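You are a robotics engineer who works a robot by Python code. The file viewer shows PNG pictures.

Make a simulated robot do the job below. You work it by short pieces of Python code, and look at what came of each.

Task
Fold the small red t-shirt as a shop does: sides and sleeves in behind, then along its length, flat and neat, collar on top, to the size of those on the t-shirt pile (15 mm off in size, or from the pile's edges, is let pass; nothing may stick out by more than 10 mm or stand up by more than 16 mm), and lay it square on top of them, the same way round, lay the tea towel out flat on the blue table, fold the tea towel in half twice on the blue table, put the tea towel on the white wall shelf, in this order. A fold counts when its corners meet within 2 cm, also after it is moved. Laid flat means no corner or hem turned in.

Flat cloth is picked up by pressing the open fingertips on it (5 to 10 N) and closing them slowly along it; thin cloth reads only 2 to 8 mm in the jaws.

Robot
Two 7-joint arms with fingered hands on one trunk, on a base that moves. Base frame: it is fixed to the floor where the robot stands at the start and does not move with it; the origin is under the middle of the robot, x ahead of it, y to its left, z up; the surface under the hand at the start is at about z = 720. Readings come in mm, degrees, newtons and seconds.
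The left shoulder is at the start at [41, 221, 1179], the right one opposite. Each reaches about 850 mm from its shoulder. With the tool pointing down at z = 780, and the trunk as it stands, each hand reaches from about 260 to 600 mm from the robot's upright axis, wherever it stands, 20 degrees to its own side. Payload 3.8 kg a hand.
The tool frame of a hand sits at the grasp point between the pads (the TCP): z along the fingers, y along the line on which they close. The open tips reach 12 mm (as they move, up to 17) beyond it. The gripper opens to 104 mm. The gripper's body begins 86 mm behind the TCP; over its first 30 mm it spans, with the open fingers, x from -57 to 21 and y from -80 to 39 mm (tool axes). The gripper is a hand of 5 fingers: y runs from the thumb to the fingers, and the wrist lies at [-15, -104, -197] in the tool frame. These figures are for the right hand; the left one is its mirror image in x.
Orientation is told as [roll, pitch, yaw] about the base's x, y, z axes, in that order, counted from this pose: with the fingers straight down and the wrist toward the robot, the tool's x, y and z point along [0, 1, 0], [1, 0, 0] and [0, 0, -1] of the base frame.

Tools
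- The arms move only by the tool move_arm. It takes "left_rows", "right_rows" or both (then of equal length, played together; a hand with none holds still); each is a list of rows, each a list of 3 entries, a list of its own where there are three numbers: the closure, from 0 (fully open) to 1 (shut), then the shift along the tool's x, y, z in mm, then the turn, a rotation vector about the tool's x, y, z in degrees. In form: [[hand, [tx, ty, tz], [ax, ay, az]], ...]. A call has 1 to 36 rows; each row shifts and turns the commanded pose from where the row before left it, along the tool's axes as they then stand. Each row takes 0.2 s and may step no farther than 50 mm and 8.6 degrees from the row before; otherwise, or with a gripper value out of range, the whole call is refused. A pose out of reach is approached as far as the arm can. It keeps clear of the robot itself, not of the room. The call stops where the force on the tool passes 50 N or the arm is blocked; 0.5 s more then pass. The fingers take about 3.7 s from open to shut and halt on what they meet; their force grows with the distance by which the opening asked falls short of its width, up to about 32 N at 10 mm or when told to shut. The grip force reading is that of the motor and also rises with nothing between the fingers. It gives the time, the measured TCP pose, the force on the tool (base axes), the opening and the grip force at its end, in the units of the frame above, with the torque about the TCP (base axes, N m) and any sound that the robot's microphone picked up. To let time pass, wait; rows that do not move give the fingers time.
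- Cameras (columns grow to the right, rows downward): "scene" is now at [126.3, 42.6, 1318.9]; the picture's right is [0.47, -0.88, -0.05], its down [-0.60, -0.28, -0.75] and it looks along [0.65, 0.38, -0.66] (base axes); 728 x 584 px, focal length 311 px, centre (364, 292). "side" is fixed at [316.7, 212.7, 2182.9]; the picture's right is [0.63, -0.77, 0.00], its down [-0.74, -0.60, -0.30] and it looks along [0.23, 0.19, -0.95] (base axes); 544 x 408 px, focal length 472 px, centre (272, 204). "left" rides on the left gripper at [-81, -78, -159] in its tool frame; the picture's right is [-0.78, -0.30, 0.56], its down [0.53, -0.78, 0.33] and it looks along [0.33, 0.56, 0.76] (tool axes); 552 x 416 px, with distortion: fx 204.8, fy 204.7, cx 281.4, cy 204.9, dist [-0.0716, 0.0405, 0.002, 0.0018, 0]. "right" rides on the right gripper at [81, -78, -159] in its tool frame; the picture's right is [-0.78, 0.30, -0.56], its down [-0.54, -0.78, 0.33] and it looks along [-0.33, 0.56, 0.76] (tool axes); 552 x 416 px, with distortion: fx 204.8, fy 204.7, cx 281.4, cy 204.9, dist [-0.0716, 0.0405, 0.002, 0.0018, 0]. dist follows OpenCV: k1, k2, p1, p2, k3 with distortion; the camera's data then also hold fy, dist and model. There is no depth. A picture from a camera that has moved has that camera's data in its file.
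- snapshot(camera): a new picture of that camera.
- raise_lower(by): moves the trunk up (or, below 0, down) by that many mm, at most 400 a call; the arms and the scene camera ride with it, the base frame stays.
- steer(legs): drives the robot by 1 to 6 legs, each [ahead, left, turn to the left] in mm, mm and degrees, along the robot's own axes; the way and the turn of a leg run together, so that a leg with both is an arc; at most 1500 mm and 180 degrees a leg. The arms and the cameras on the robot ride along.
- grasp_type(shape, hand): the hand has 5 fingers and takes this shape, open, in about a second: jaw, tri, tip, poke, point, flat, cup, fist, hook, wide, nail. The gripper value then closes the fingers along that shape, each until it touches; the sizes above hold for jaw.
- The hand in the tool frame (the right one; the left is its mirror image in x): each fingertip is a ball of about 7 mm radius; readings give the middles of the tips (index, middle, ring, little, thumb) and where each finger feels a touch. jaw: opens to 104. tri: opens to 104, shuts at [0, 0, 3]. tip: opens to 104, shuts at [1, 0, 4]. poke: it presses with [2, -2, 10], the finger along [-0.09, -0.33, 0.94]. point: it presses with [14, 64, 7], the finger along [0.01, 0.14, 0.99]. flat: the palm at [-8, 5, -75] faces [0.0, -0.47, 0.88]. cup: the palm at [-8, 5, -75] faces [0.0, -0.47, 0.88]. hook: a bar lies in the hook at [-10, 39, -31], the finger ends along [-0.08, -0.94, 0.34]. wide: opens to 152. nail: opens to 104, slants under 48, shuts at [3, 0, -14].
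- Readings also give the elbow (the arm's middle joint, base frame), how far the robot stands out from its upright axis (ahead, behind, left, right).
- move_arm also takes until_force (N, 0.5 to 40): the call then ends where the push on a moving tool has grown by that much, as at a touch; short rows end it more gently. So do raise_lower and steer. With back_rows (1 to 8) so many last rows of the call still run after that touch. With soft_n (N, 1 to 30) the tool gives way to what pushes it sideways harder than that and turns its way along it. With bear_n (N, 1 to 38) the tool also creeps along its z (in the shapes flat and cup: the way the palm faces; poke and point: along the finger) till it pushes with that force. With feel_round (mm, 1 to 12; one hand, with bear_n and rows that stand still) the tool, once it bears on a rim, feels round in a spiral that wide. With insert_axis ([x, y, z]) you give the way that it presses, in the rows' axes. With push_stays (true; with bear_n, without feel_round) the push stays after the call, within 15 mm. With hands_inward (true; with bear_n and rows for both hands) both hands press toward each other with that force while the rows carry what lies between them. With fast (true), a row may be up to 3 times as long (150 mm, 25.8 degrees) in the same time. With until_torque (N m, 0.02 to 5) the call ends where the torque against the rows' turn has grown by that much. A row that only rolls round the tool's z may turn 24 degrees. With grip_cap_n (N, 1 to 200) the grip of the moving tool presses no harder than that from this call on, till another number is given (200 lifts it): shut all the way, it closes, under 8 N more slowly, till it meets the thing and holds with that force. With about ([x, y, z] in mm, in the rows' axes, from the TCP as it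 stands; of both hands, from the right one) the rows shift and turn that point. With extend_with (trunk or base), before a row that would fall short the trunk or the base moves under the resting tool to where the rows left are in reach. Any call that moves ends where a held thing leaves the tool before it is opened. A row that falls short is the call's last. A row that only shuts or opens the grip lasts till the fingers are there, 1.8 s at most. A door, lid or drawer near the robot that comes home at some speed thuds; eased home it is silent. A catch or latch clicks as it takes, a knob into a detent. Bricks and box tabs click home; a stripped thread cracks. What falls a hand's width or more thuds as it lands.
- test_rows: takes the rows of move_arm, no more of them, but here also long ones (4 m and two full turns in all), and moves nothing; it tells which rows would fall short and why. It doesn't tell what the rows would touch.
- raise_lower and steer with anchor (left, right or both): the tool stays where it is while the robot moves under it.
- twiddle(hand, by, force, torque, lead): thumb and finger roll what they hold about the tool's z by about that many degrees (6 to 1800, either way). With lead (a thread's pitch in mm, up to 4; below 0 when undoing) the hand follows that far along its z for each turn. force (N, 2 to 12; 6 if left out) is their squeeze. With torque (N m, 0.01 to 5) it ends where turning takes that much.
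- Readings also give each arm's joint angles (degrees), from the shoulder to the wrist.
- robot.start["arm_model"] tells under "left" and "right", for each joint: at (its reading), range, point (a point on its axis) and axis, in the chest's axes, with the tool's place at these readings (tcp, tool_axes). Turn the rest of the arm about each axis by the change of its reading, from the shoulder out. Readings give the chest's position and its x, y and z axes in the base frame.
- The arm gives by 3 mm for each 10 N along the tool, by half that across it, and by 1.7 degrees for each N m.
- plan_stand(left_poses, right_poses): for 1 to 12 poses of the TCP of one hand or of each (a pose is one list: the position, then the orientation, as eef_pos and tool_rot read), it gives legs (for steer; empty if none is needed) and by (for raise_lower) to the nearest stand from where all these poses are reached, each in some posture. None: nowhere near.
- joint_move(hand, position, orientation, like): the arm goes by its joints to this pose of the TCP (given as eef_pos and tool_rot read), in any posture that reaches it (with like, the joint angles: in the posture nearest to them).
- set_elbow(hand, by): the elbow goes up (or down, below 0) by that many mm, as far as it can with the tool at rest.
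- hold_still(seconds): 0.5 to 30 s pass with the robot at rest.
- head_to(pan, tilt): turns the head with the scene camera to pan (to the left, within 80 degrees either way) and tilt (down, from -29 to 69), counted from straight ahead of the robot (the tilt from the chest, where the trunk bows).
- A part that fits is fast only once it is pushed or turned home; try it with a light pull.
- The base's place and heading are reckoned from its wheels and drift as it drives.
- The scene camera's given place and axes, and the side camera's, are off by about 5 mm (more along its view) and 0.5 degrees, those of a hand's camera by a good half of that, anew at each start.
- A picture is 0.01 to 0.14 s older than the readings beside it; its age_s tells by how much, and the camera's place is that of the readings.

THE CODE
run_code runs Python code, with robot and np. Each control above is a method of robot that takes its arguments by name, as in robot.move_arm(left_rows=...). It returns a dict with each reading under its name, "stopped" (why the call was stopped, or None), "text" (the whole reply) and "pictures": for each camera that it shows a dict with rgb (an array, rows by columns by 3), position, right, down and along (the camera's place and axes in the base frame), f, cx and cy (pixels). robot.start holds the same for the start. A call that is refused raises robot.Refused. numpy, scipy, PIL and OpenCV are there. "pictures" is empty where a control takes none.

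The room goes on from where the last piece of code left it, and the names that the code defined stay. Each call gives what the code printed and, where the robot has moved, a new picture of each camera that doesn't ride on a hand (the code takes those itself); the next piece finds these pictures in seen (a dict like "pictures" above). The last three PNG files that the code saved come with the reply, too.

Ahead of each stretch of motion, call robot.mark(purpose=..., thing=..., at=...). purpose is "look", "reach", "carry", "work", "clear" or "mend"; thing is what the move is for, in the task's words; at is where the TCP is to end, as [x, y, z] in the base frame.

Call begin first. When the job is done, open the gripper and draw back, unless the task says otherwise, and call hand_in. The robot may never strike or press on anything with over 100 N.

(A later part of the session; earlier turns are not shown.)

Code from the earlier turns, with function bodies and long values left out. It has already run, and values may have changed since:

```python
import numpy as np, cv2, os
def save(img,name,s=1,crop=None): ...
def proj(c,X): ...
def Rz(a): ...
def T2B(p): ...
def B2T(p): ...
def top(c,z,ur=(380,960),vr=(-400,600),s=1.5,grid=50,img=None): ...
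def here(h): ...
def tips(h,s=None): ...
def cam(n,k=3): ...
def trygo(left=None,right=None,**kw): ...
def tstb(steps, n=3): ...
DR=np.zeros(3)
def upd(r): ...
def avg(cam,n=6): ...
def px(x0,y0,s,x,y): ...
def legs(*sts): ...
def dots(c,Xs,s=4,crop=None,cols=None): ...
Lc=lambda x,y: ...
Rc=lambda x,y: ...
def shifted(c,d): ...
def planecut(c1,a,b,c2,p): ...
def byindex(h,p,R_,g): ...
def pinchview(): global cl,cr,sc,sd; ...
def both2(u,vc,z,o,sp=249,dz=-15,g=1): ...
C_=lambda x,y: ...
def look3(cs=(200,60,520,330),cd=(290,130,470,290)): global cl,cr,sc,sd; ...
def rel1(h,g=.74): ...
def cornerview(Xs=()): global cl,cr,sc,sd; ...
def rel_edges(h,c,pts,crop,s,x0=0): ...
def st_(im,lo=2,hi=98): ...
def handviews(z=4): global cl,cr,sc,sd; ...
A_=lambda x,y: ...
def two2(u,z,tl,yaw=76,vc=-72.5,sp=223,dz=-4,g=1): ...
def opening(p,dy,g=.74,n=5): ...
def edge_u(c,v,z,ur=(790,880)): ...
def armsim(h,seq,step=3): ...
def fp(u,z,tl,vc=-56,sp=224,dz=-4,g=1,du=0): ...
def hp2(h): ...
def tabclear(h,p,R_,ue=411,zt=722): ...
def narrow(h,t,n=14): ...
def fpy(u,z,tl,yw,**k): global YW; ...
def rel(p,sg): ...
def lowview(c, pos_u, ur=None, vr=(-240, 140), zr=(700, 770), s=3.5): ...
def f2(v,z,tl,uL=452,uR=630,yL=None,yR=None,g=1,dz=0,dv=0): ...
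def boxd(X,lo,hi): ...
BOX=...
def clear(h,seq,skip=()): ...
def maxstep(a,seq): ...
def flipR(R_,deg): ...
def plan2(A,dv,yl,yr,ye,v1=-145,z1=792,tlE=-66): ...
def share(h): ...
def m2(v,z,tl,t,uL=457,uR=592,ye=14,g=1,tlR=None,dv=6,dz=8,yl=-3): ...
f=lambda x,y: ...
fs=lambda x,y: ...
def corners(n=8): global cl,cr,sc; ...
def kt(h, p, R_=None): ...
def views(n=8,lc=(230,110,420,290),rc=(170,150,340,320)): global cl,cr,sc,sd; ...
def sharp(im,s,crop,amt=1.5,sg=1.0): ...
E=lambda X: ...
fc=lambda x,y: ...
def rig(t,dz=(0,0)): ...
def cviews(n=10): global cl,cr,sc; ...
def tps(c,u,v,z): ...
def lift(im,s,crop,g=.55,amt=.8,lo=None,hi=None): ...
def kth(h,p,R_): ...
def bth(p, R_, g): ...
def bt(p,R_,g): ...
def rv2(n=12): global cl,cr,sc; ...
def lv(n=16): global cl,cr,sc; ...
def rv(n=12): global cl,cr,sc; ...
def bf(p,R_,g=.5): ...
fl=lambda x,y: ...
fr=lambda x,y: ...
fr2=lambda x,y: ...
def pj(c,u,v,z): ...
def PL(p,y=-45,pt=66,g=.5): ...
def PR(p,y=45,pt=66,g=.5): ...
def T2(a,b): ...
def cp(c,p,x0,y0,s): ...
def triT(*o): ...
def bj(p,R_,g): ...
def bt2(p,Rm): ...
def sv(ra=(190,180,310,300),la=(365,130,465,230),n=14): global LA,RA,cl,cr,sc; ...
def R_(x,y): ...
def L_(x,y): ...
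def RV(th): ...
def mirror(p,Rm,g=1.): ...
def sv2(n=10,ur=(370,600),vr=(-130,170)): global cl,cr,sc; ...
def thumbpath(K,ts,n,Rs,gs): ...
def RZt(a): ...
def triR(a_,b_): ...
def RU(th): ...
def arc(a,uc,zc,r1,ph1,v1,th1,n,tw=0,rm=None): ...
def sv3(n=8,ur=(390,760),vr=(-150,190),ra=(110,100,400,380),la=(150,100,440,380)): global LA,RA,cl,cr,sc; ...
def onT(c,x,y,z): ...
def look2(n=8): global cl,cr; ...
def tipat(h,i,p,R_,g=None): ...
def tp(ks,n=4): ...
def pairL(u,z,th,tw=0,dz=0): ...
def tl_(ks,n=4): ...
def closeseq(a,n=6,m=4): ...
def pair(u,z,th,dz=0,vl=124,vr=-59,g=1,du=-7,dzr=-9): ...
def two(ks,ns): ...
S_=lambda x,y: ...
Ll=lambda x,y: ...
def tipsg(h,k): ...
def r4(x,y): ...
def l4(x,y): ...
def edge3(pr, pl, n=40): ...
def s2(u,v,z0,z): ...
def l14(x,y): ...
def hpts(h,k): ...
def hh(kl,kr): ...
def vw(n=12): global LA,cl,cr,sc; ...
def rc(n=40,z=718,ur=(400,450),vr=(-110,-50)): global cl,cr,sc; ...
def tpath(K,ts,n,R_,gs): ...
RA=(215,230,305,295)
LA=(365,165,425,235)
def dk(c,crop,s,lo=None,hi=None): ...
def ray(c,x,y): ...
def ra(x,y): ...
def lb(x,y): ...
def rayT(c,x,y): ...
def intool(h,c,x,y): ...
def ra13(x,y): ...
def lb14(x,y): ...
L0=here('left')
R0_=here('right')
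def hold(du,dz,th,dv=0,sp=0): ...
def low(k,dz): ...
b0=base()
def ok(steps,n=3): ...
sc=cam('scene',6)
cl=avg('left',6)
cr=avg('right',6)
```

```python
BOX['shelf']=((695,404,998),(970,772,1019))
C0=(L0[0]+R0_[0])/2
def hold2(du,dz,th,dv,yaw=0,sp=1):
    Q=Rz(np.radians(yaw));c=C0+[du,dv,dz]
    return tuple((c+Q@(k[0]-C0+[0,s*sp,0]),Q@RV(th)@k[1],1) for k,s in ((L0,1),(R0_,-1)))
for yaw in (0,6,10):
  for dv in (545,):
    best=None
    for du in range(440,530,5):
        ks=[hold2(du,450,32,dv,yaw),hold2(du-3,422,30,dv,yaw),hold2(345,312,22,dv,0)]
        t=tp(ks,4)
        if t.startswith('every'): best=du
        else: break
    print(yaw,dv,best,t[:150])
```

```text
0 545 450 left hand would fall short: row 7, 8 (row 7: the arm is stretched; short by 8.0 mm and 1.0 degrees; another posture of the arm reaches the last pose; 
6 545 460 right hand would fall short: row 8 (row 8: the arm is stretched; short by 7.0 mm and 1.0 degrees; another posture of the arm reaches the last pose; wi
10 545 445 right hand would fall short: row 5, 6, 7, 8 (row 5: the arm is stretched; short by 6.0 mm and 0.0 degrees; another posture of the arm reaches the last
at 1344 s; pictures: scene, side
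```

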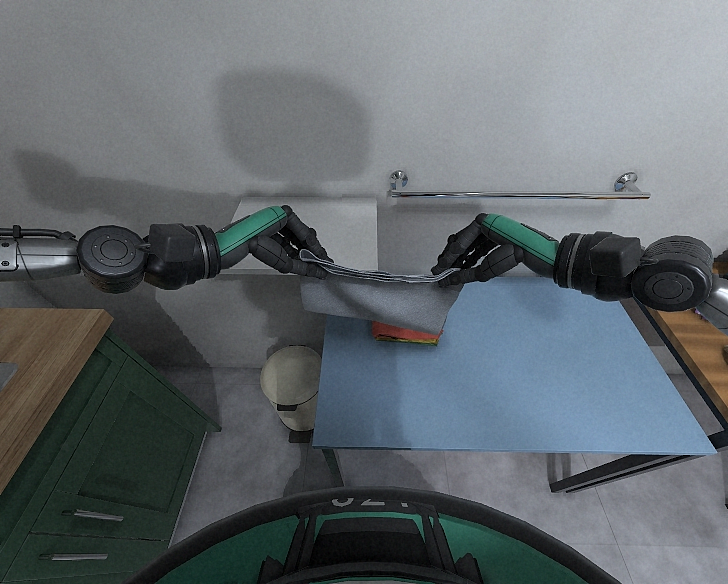

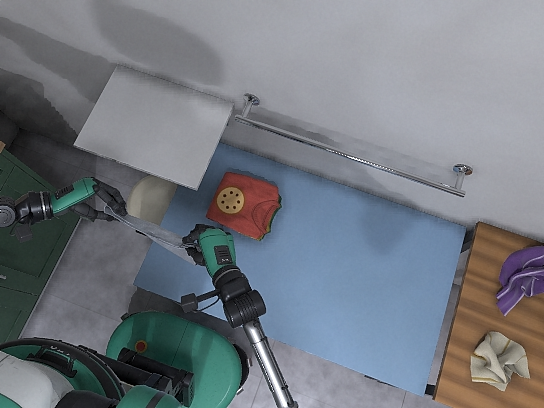

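```python
ks=[hold2(300,458,42,490,3),hold2(455,440,28,545,5)]
L,R=two(ks,[9,9]);print(maxstep(here('left'),L),clear('left',L),clear('right',R))
r=trygo(L,R)
sc=cam('scene',4);cl=avg('left',4);cr=avg('right',4)
save(lift(sc['rgb'],6,(220,130,420,280),1,.6),'a.png');save(lift(cl['rgb'],5,(220,150,450,350),1,.6),'b.png');save(lift(cr['rgb'],5,(120,130,350,350),1,.6),'c.png')
```

```text
(np.float64(25.7), np.float64(1.6)) {'wall': (75, 17, 4), 'table': (438, 17, 1)} {'wall': (59, 17, 4), 'table': (429, 17, 1)}
t 1347.8 stopped None
  left T [ 849.2  654.  1174.8] rpyT [-29.1 -42.9 -20.3] F [ 1.1 -2.   0.6] w 0.0 gf 4.1 q [ 58.  32. -45.  42. 138. -43. -68.] elb [ 383.  799. 1262.]
  right T [ 858.4  485.3 1165.2] rpyT [ 27.2 -42.1  28.4] F [-0.6  0.3  0.8] w 0.0 gf 3.5 q [ 58.  -0. -25.  34.  99. -36. -60.] elb [ 419.  232. 1248.]
at 1348 s; pictures: scene, side, a.png, b.png, c.png
```

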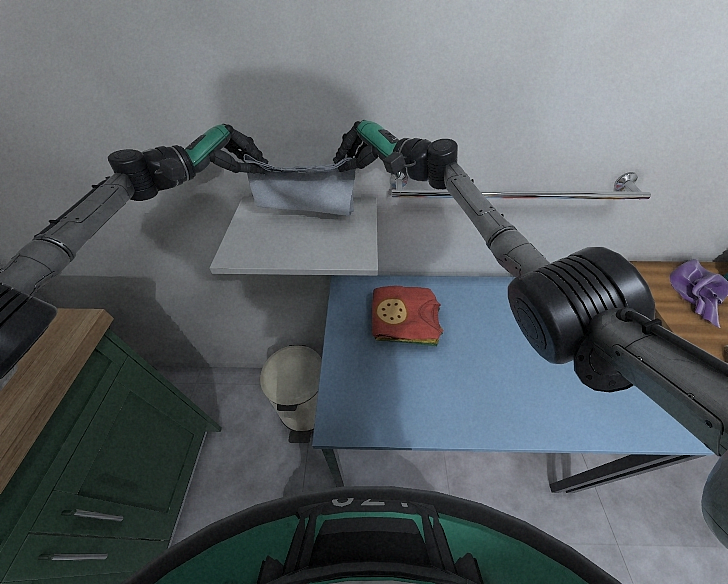

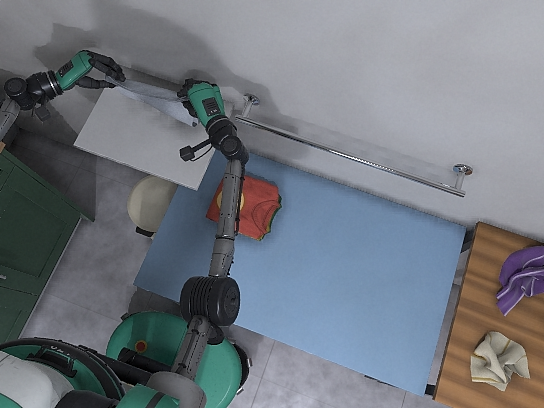

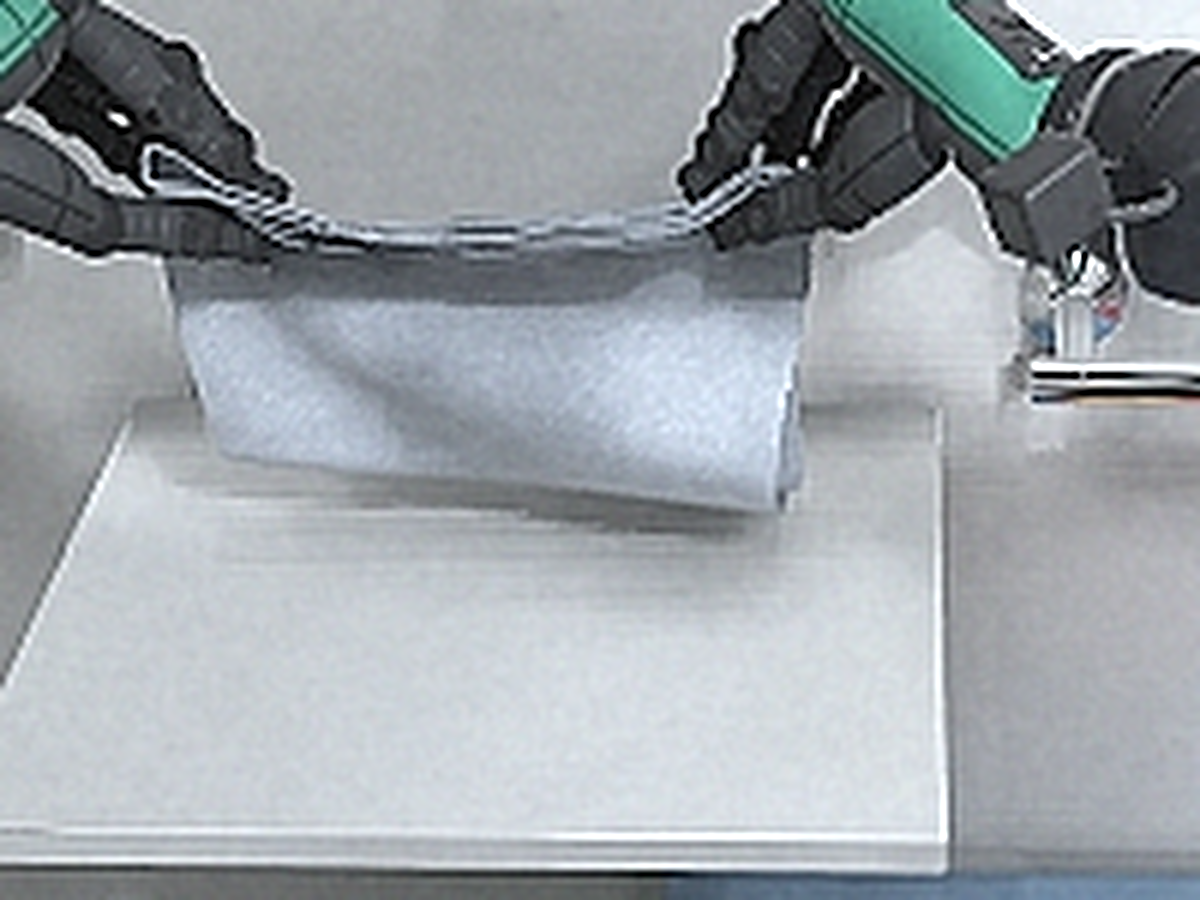

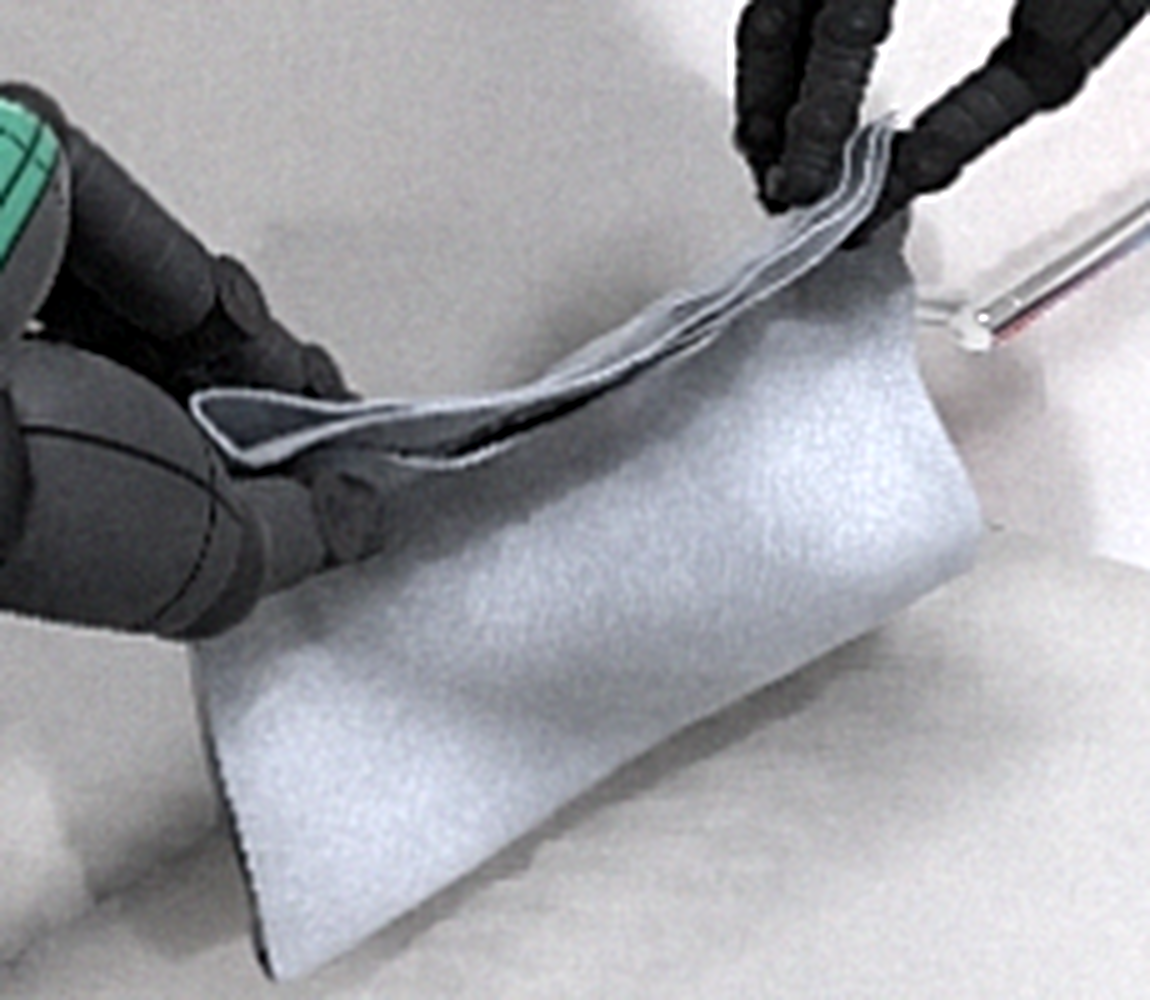

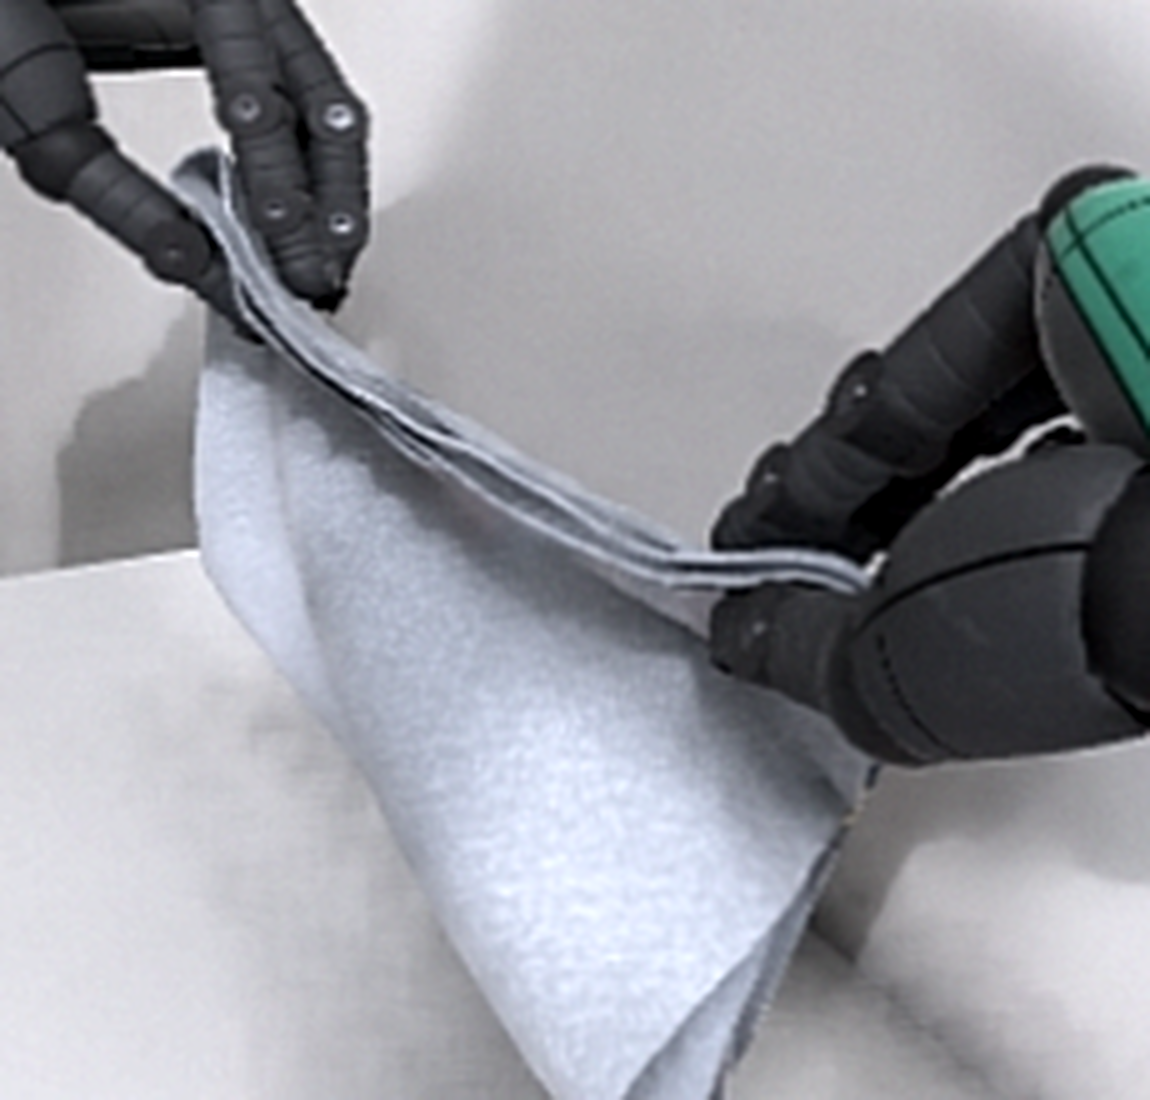

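```python
print('BR',triT((sc,*px(220,130,6,778,508)),(cl,*px(220,150,5,975,562))))
print('BL',triT((sc,*px(220,130,6,222,457)),(cl,*px(220,150,5,275,978)),(cr,*px(120,130,5,205,568))))
print('R kink',triT((sc,*px(220,130,6,803,297)),(cr,*px(120,130,5,848,820))))
save(lift(cr['rgb'],5,(160,220,340,400),1,.6),'c.png')
print(tips('left').round(1),tips('right').round(1))
```

```text
BR (array([ 842.4,  471.2, 1055. ]), [1.5, 1.5])
BL (array([ 865.7,  692.4, 1056.6]), [3.6, 6.1, 8.9])
R kink (array([ 863.7,  458.8, 1127.2]), [3.9, 3.9])
[[ 848.9  646.3 1175.3]
 [ 861.2  657.9 1169. ]
 [ 865.6  673.1 1163.6]
 [ 870.9  692.3 1168.1]
 [ 842.7  654.6 1163.7]] [[ 857.3  493.4 1166.8]
 [ 870.9  482.5 1160.8]
 [ 877.8  469.2 1155.3]
 [ 885.   450.6 1159.7]
 [ 852.4  484.4 1154.1]]
at 1348 s; pictures: c.png
```

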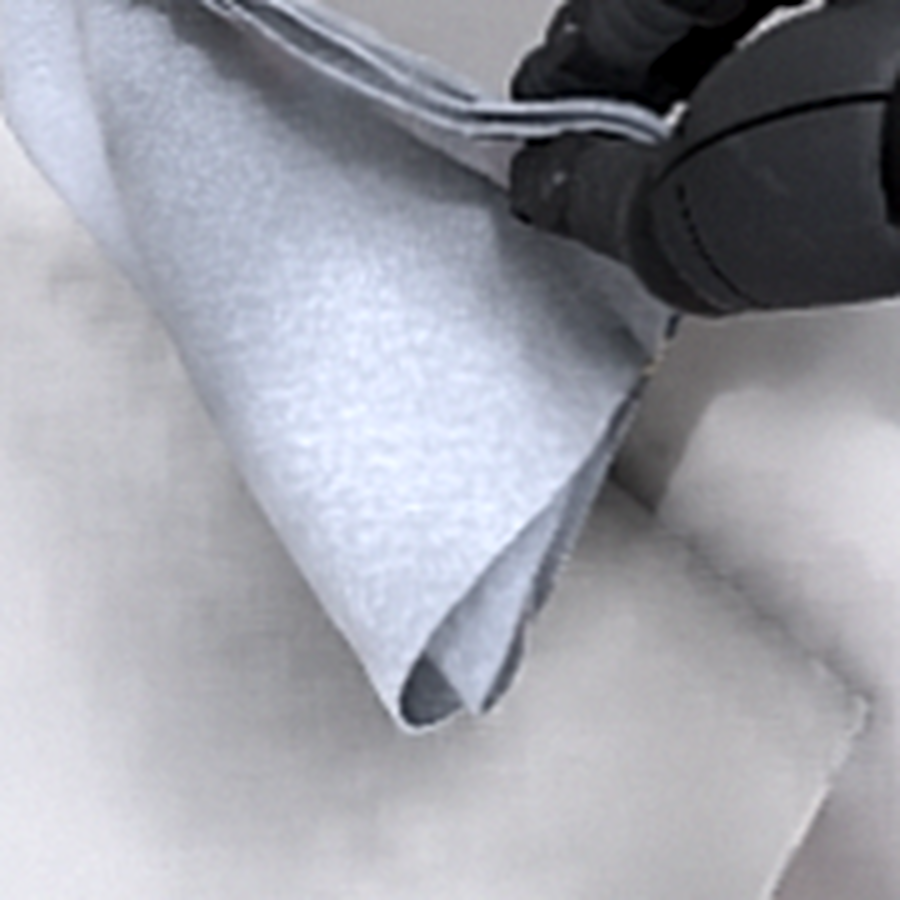

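```python
ks=[hold2(452,412,27,545,5),hold2(425,398,25,545,4),hold2(385,372,23,545,2)]
L,R=two(ks,[4,4,5]);print(maxstep(here('left'),L),clear('left',L),clear('right',R))
r=trygo(L,R)
def v3(sa=(200,150,420,300),la=(220,150,450,350),ra=(120,150,350,380),n=4):
    global sc,cl,cr,SA,LA,RA
    sc=cam('scene',n);cl=avg('left',n);cr=avg('right',n);SA,LA,RA=sa,la,ra
    save(lift(sc['rgb'],5,sa,1,.6),'a.png');save(lift(cl['rgb'],5,la,1,.6),'b.png');save(lift(cr['rgb'],5,ra,1,.6),'c.png')
v3()
```

```text
(np.float64(11.0), np.float64(0.6)) {'shelf': (69, 12, 7), 'wall': (76, 0, 5), 'table': (366, 12, 7)} {'shelf': (61, 12, 7), 'rail': (64, 6, 5), 'wall': (59, 0, 4), 'table': (358, 12, 7)}
t 1351.4 stopped None
  left T [ 783.1  652.8 1106.4] rpyT [-26.9 -47.3 -25.4] F [ 0.9 -1.8  0.8] w 0.0 gf 3.8 q [ 40.  36. -35.  56. 142. -44. -80.] elb [ 328.  819. 1207.]
  right T [ 783.2  484.6 1097. ] rpyT [ 24.6 -46.7  27.1] F [-0.5  0.5  0.1] w 0.0 gf 4.3 q [ 35.   9. -31.  64. 100. -24. -60.] elb [ 344.  190. 1156.]
at 1351 s; pictures: scene, side, a.png, b.png, c.png
```

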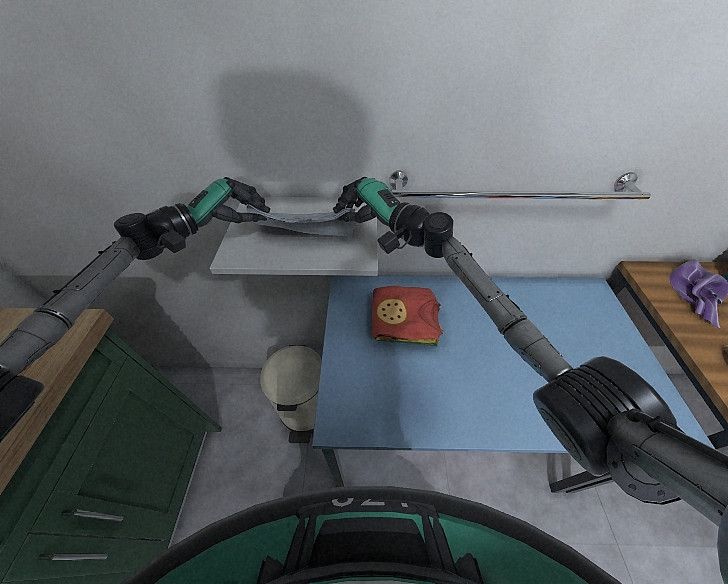

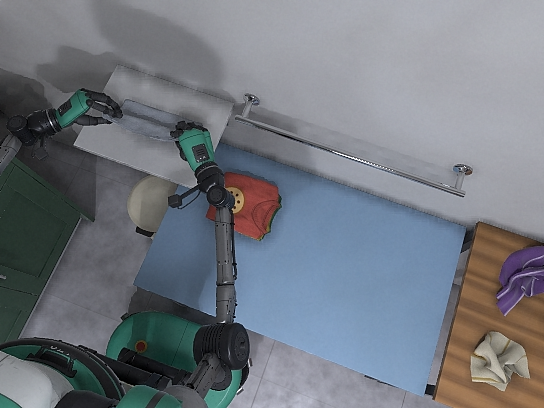

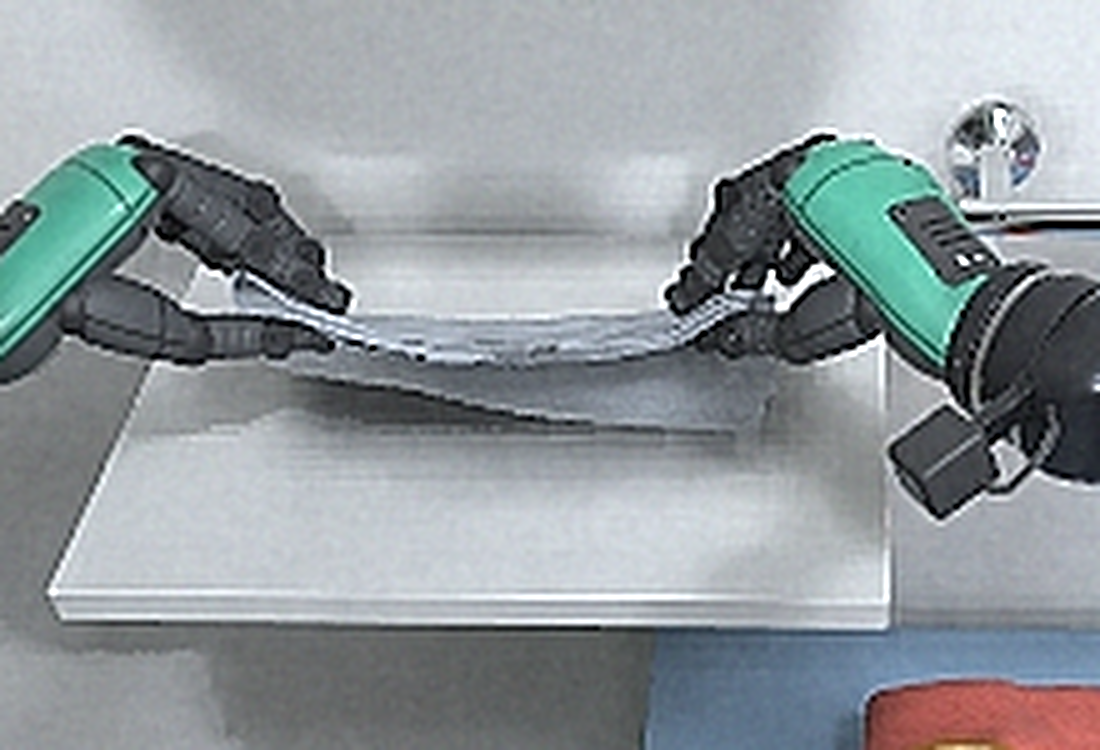

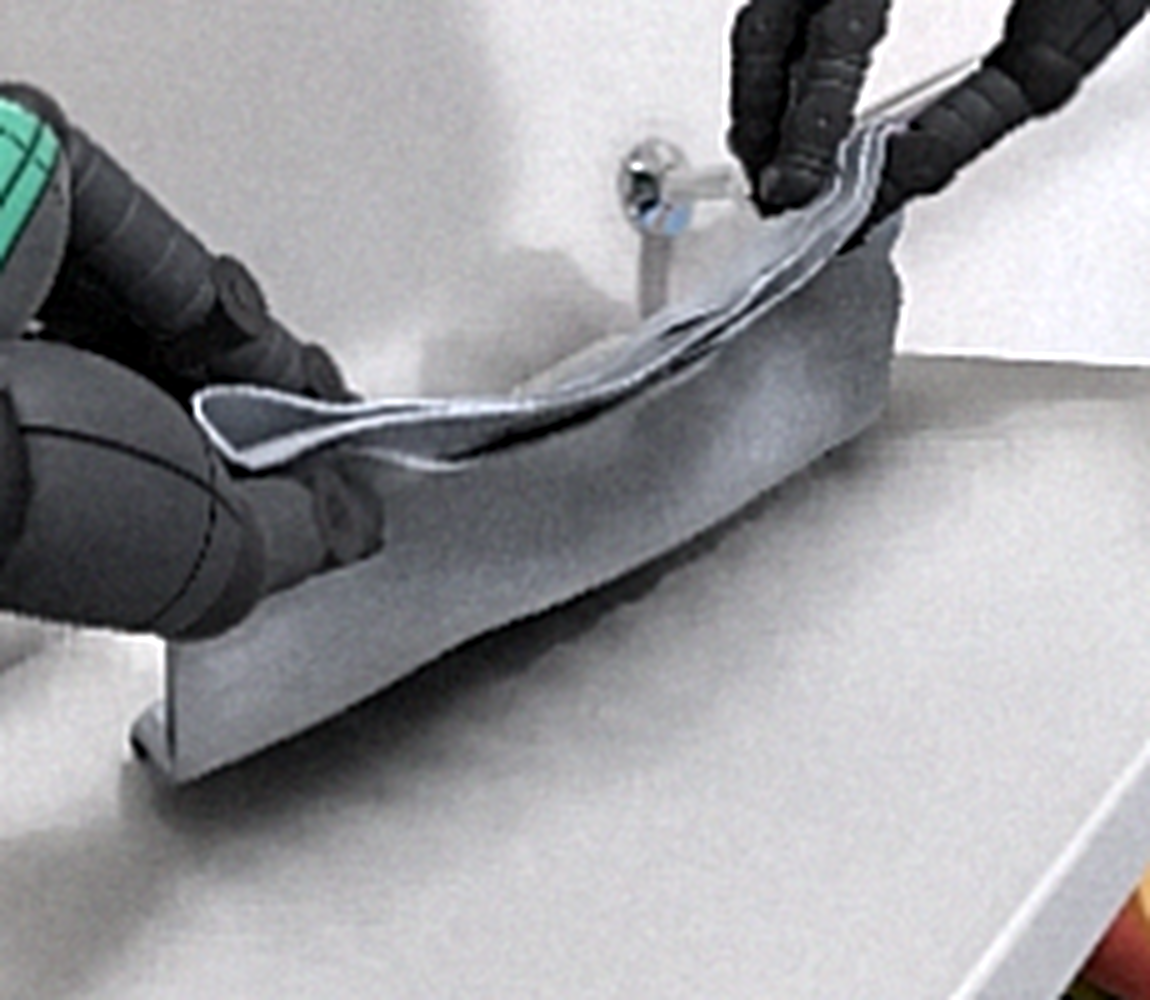

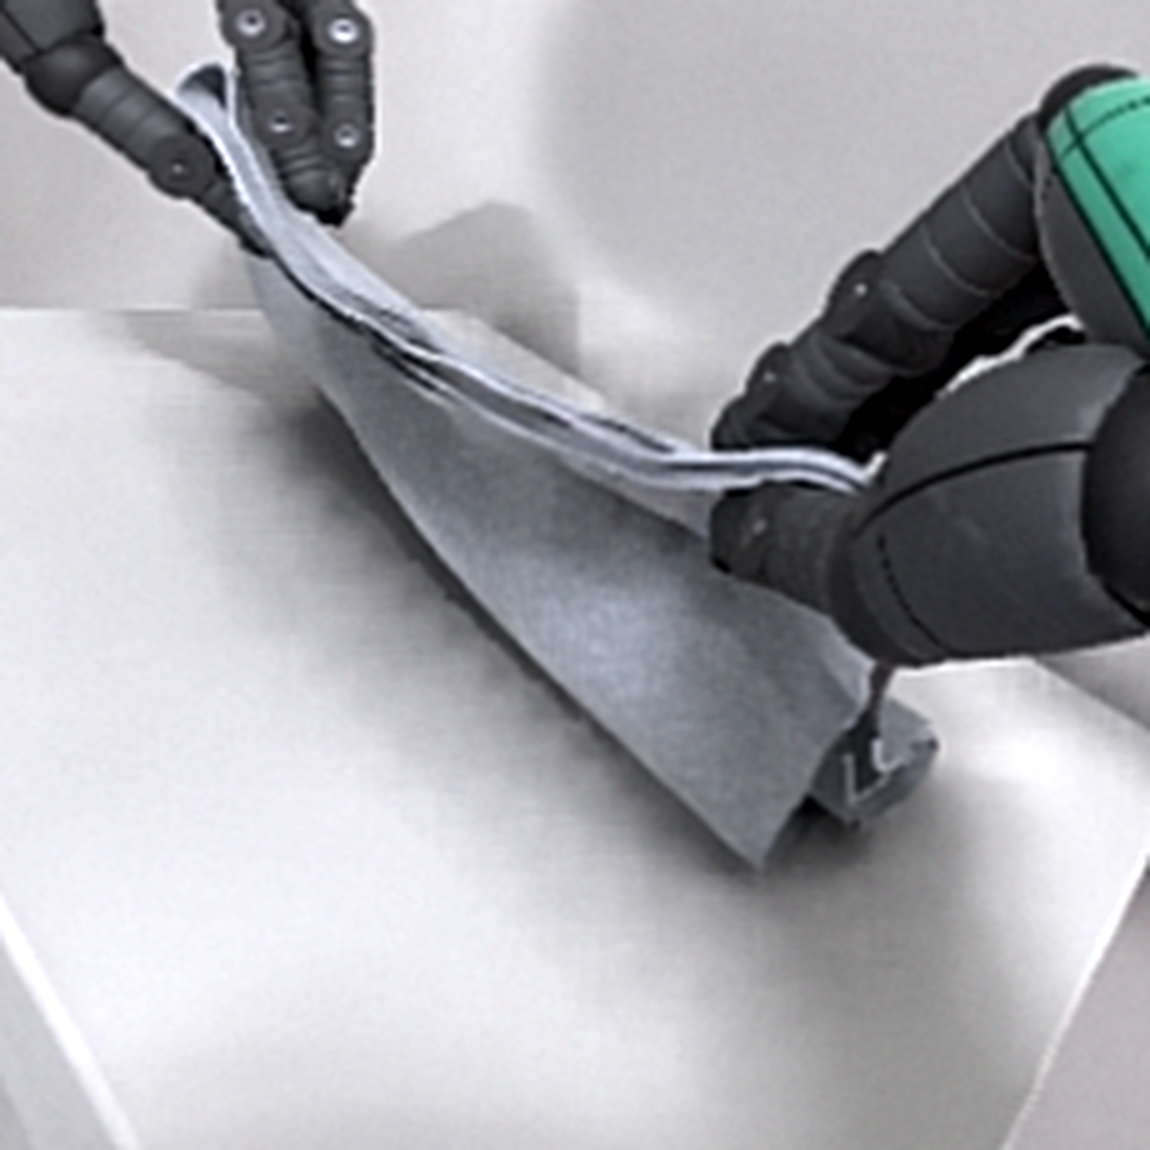

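```python
for z in (1019,1026):
    print(z,'kink',onT(cr,*px(120,150,5,760,868),z),'inner',onT(cr,*px(120,150,5,852,822),z),'foldR',onT(cr,*px(120,150,5,935,748),z),'L',onT(cl,*px(220,150,5,178,783),z),onT(cl,*px(220,150,5,132,742),z))
print(triT((cr,*px(120,150,5,760,868)),(cl,*px(220,150,5,888,412)),(sc,*px(200,150,5,757,436))))
sd=cam('side',6);save(lift(top(sd,1024,(680,980),(390,790),3,50),1,(0,0,1200,900),1,.5),'a.png')
save(lift(cr['rgb'],12,(250,260,330,340),1,.8),'c.png')
```

```text
1019 kink [ 787.3  461.1 1019. ] inner [ 816.5  455.1 1019. ] foldR [ 861.5  454.  1019. ] L [ 861.6  683.8 1019. ] [ 892.1  685.4 1019. ]
1026 kink [ 779.   458.4 1026. ] inner [ 806.8  452.8 1026. ] foldR [ 849.5  451.6 1026. ] L [ 850.3  686.  1026. ] [ 879.3  687.5 1026. ]
(array([ 792.1,  464. , 1025.1]), [8.2, 6.1, 3.5])
at 1351 s; pictures: a.png, c.png
```

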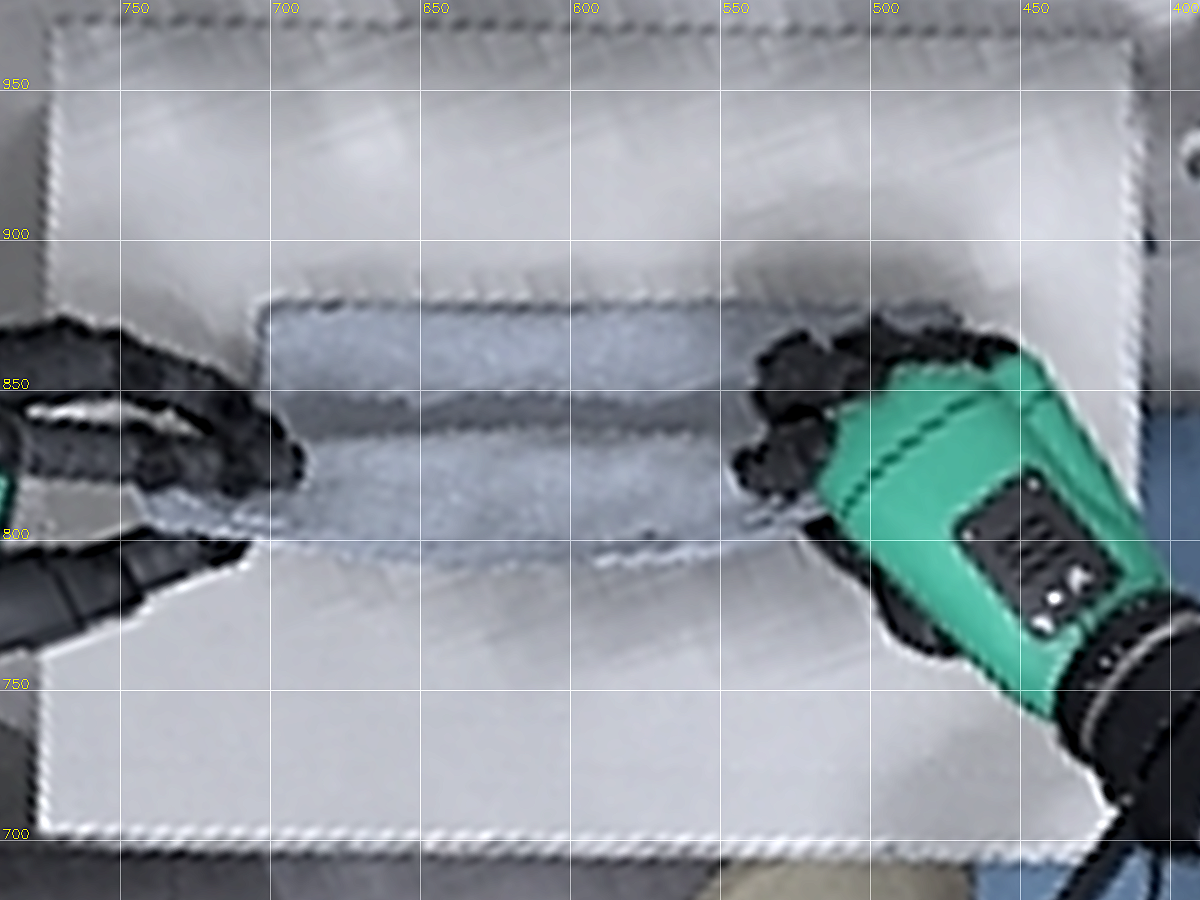

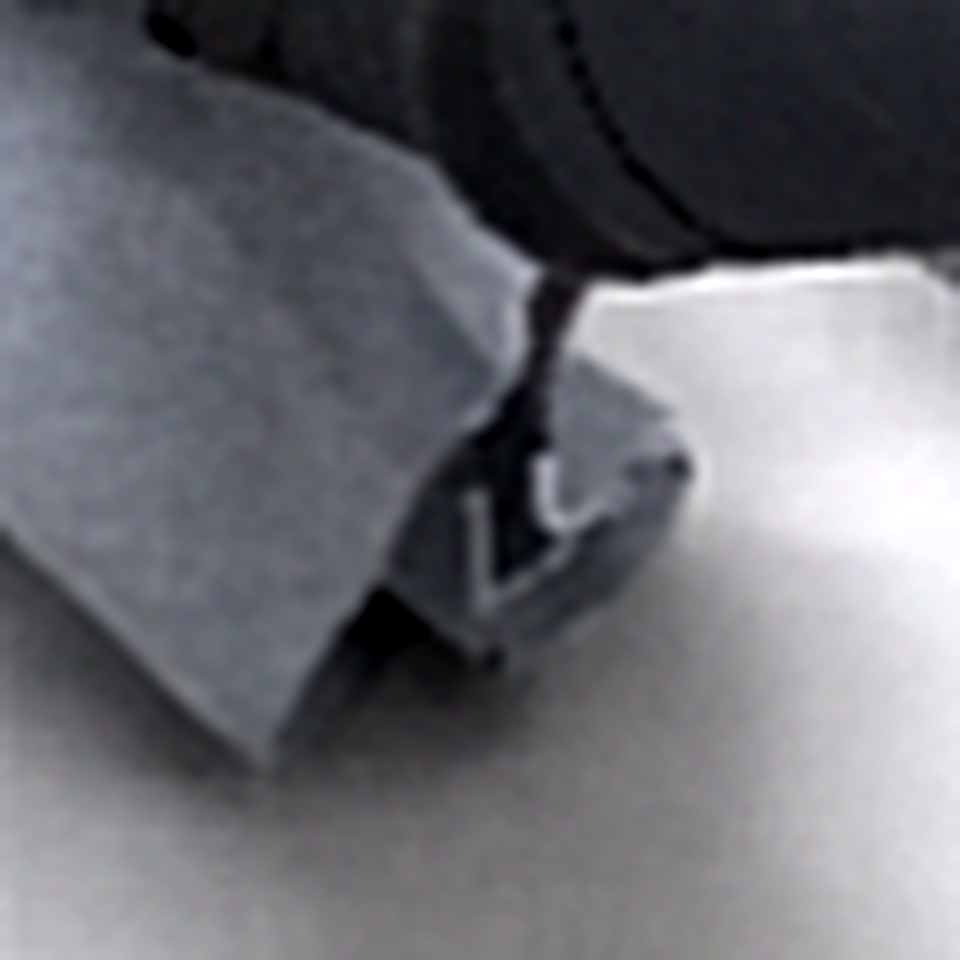

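```python
ks=[hold2(358,345,22,545,1),hold2(338,313,20,545,0.5)]
L,R=two(ks,[5,7]);print(maxstep(here('left'),L),clear('left',L),clear('right',R))
r=trygo(L,R)
v3((200,170,420,300),(200,150,450,330),(120,150,360,350))
```

```text
(np.float64(8.7), np.float64(0.3)) {'shelf': (9, 11, 7), 'table': (305, 11, 7)} {'shelf': (4, 11, 6), 'table': (297, 11, 7)}
t 1354.2 stopped None
  left T [ 739.   653.  1047.5] rpyT [-24.7 -50.1 -28.2] F [ 1.  -1.9  0.8] w 0.0 gf 3.9 q [ 27.  33. -24.  58. 140. -50. -90.] elb [ 293.  809. 1169.]
  right T [ 734.9  485.  1038.3] rpyT [ 22.5 -49.9  27.2] F [-0.4  0.7  0.9] w 0.0 gf 4.0 q [ 21.   4. -23.  69. 106. -25. -80.] elb [ 288.  207. 1117.]
at 1354 s; pictures: scene, side, a.png, b.png, c.png
```

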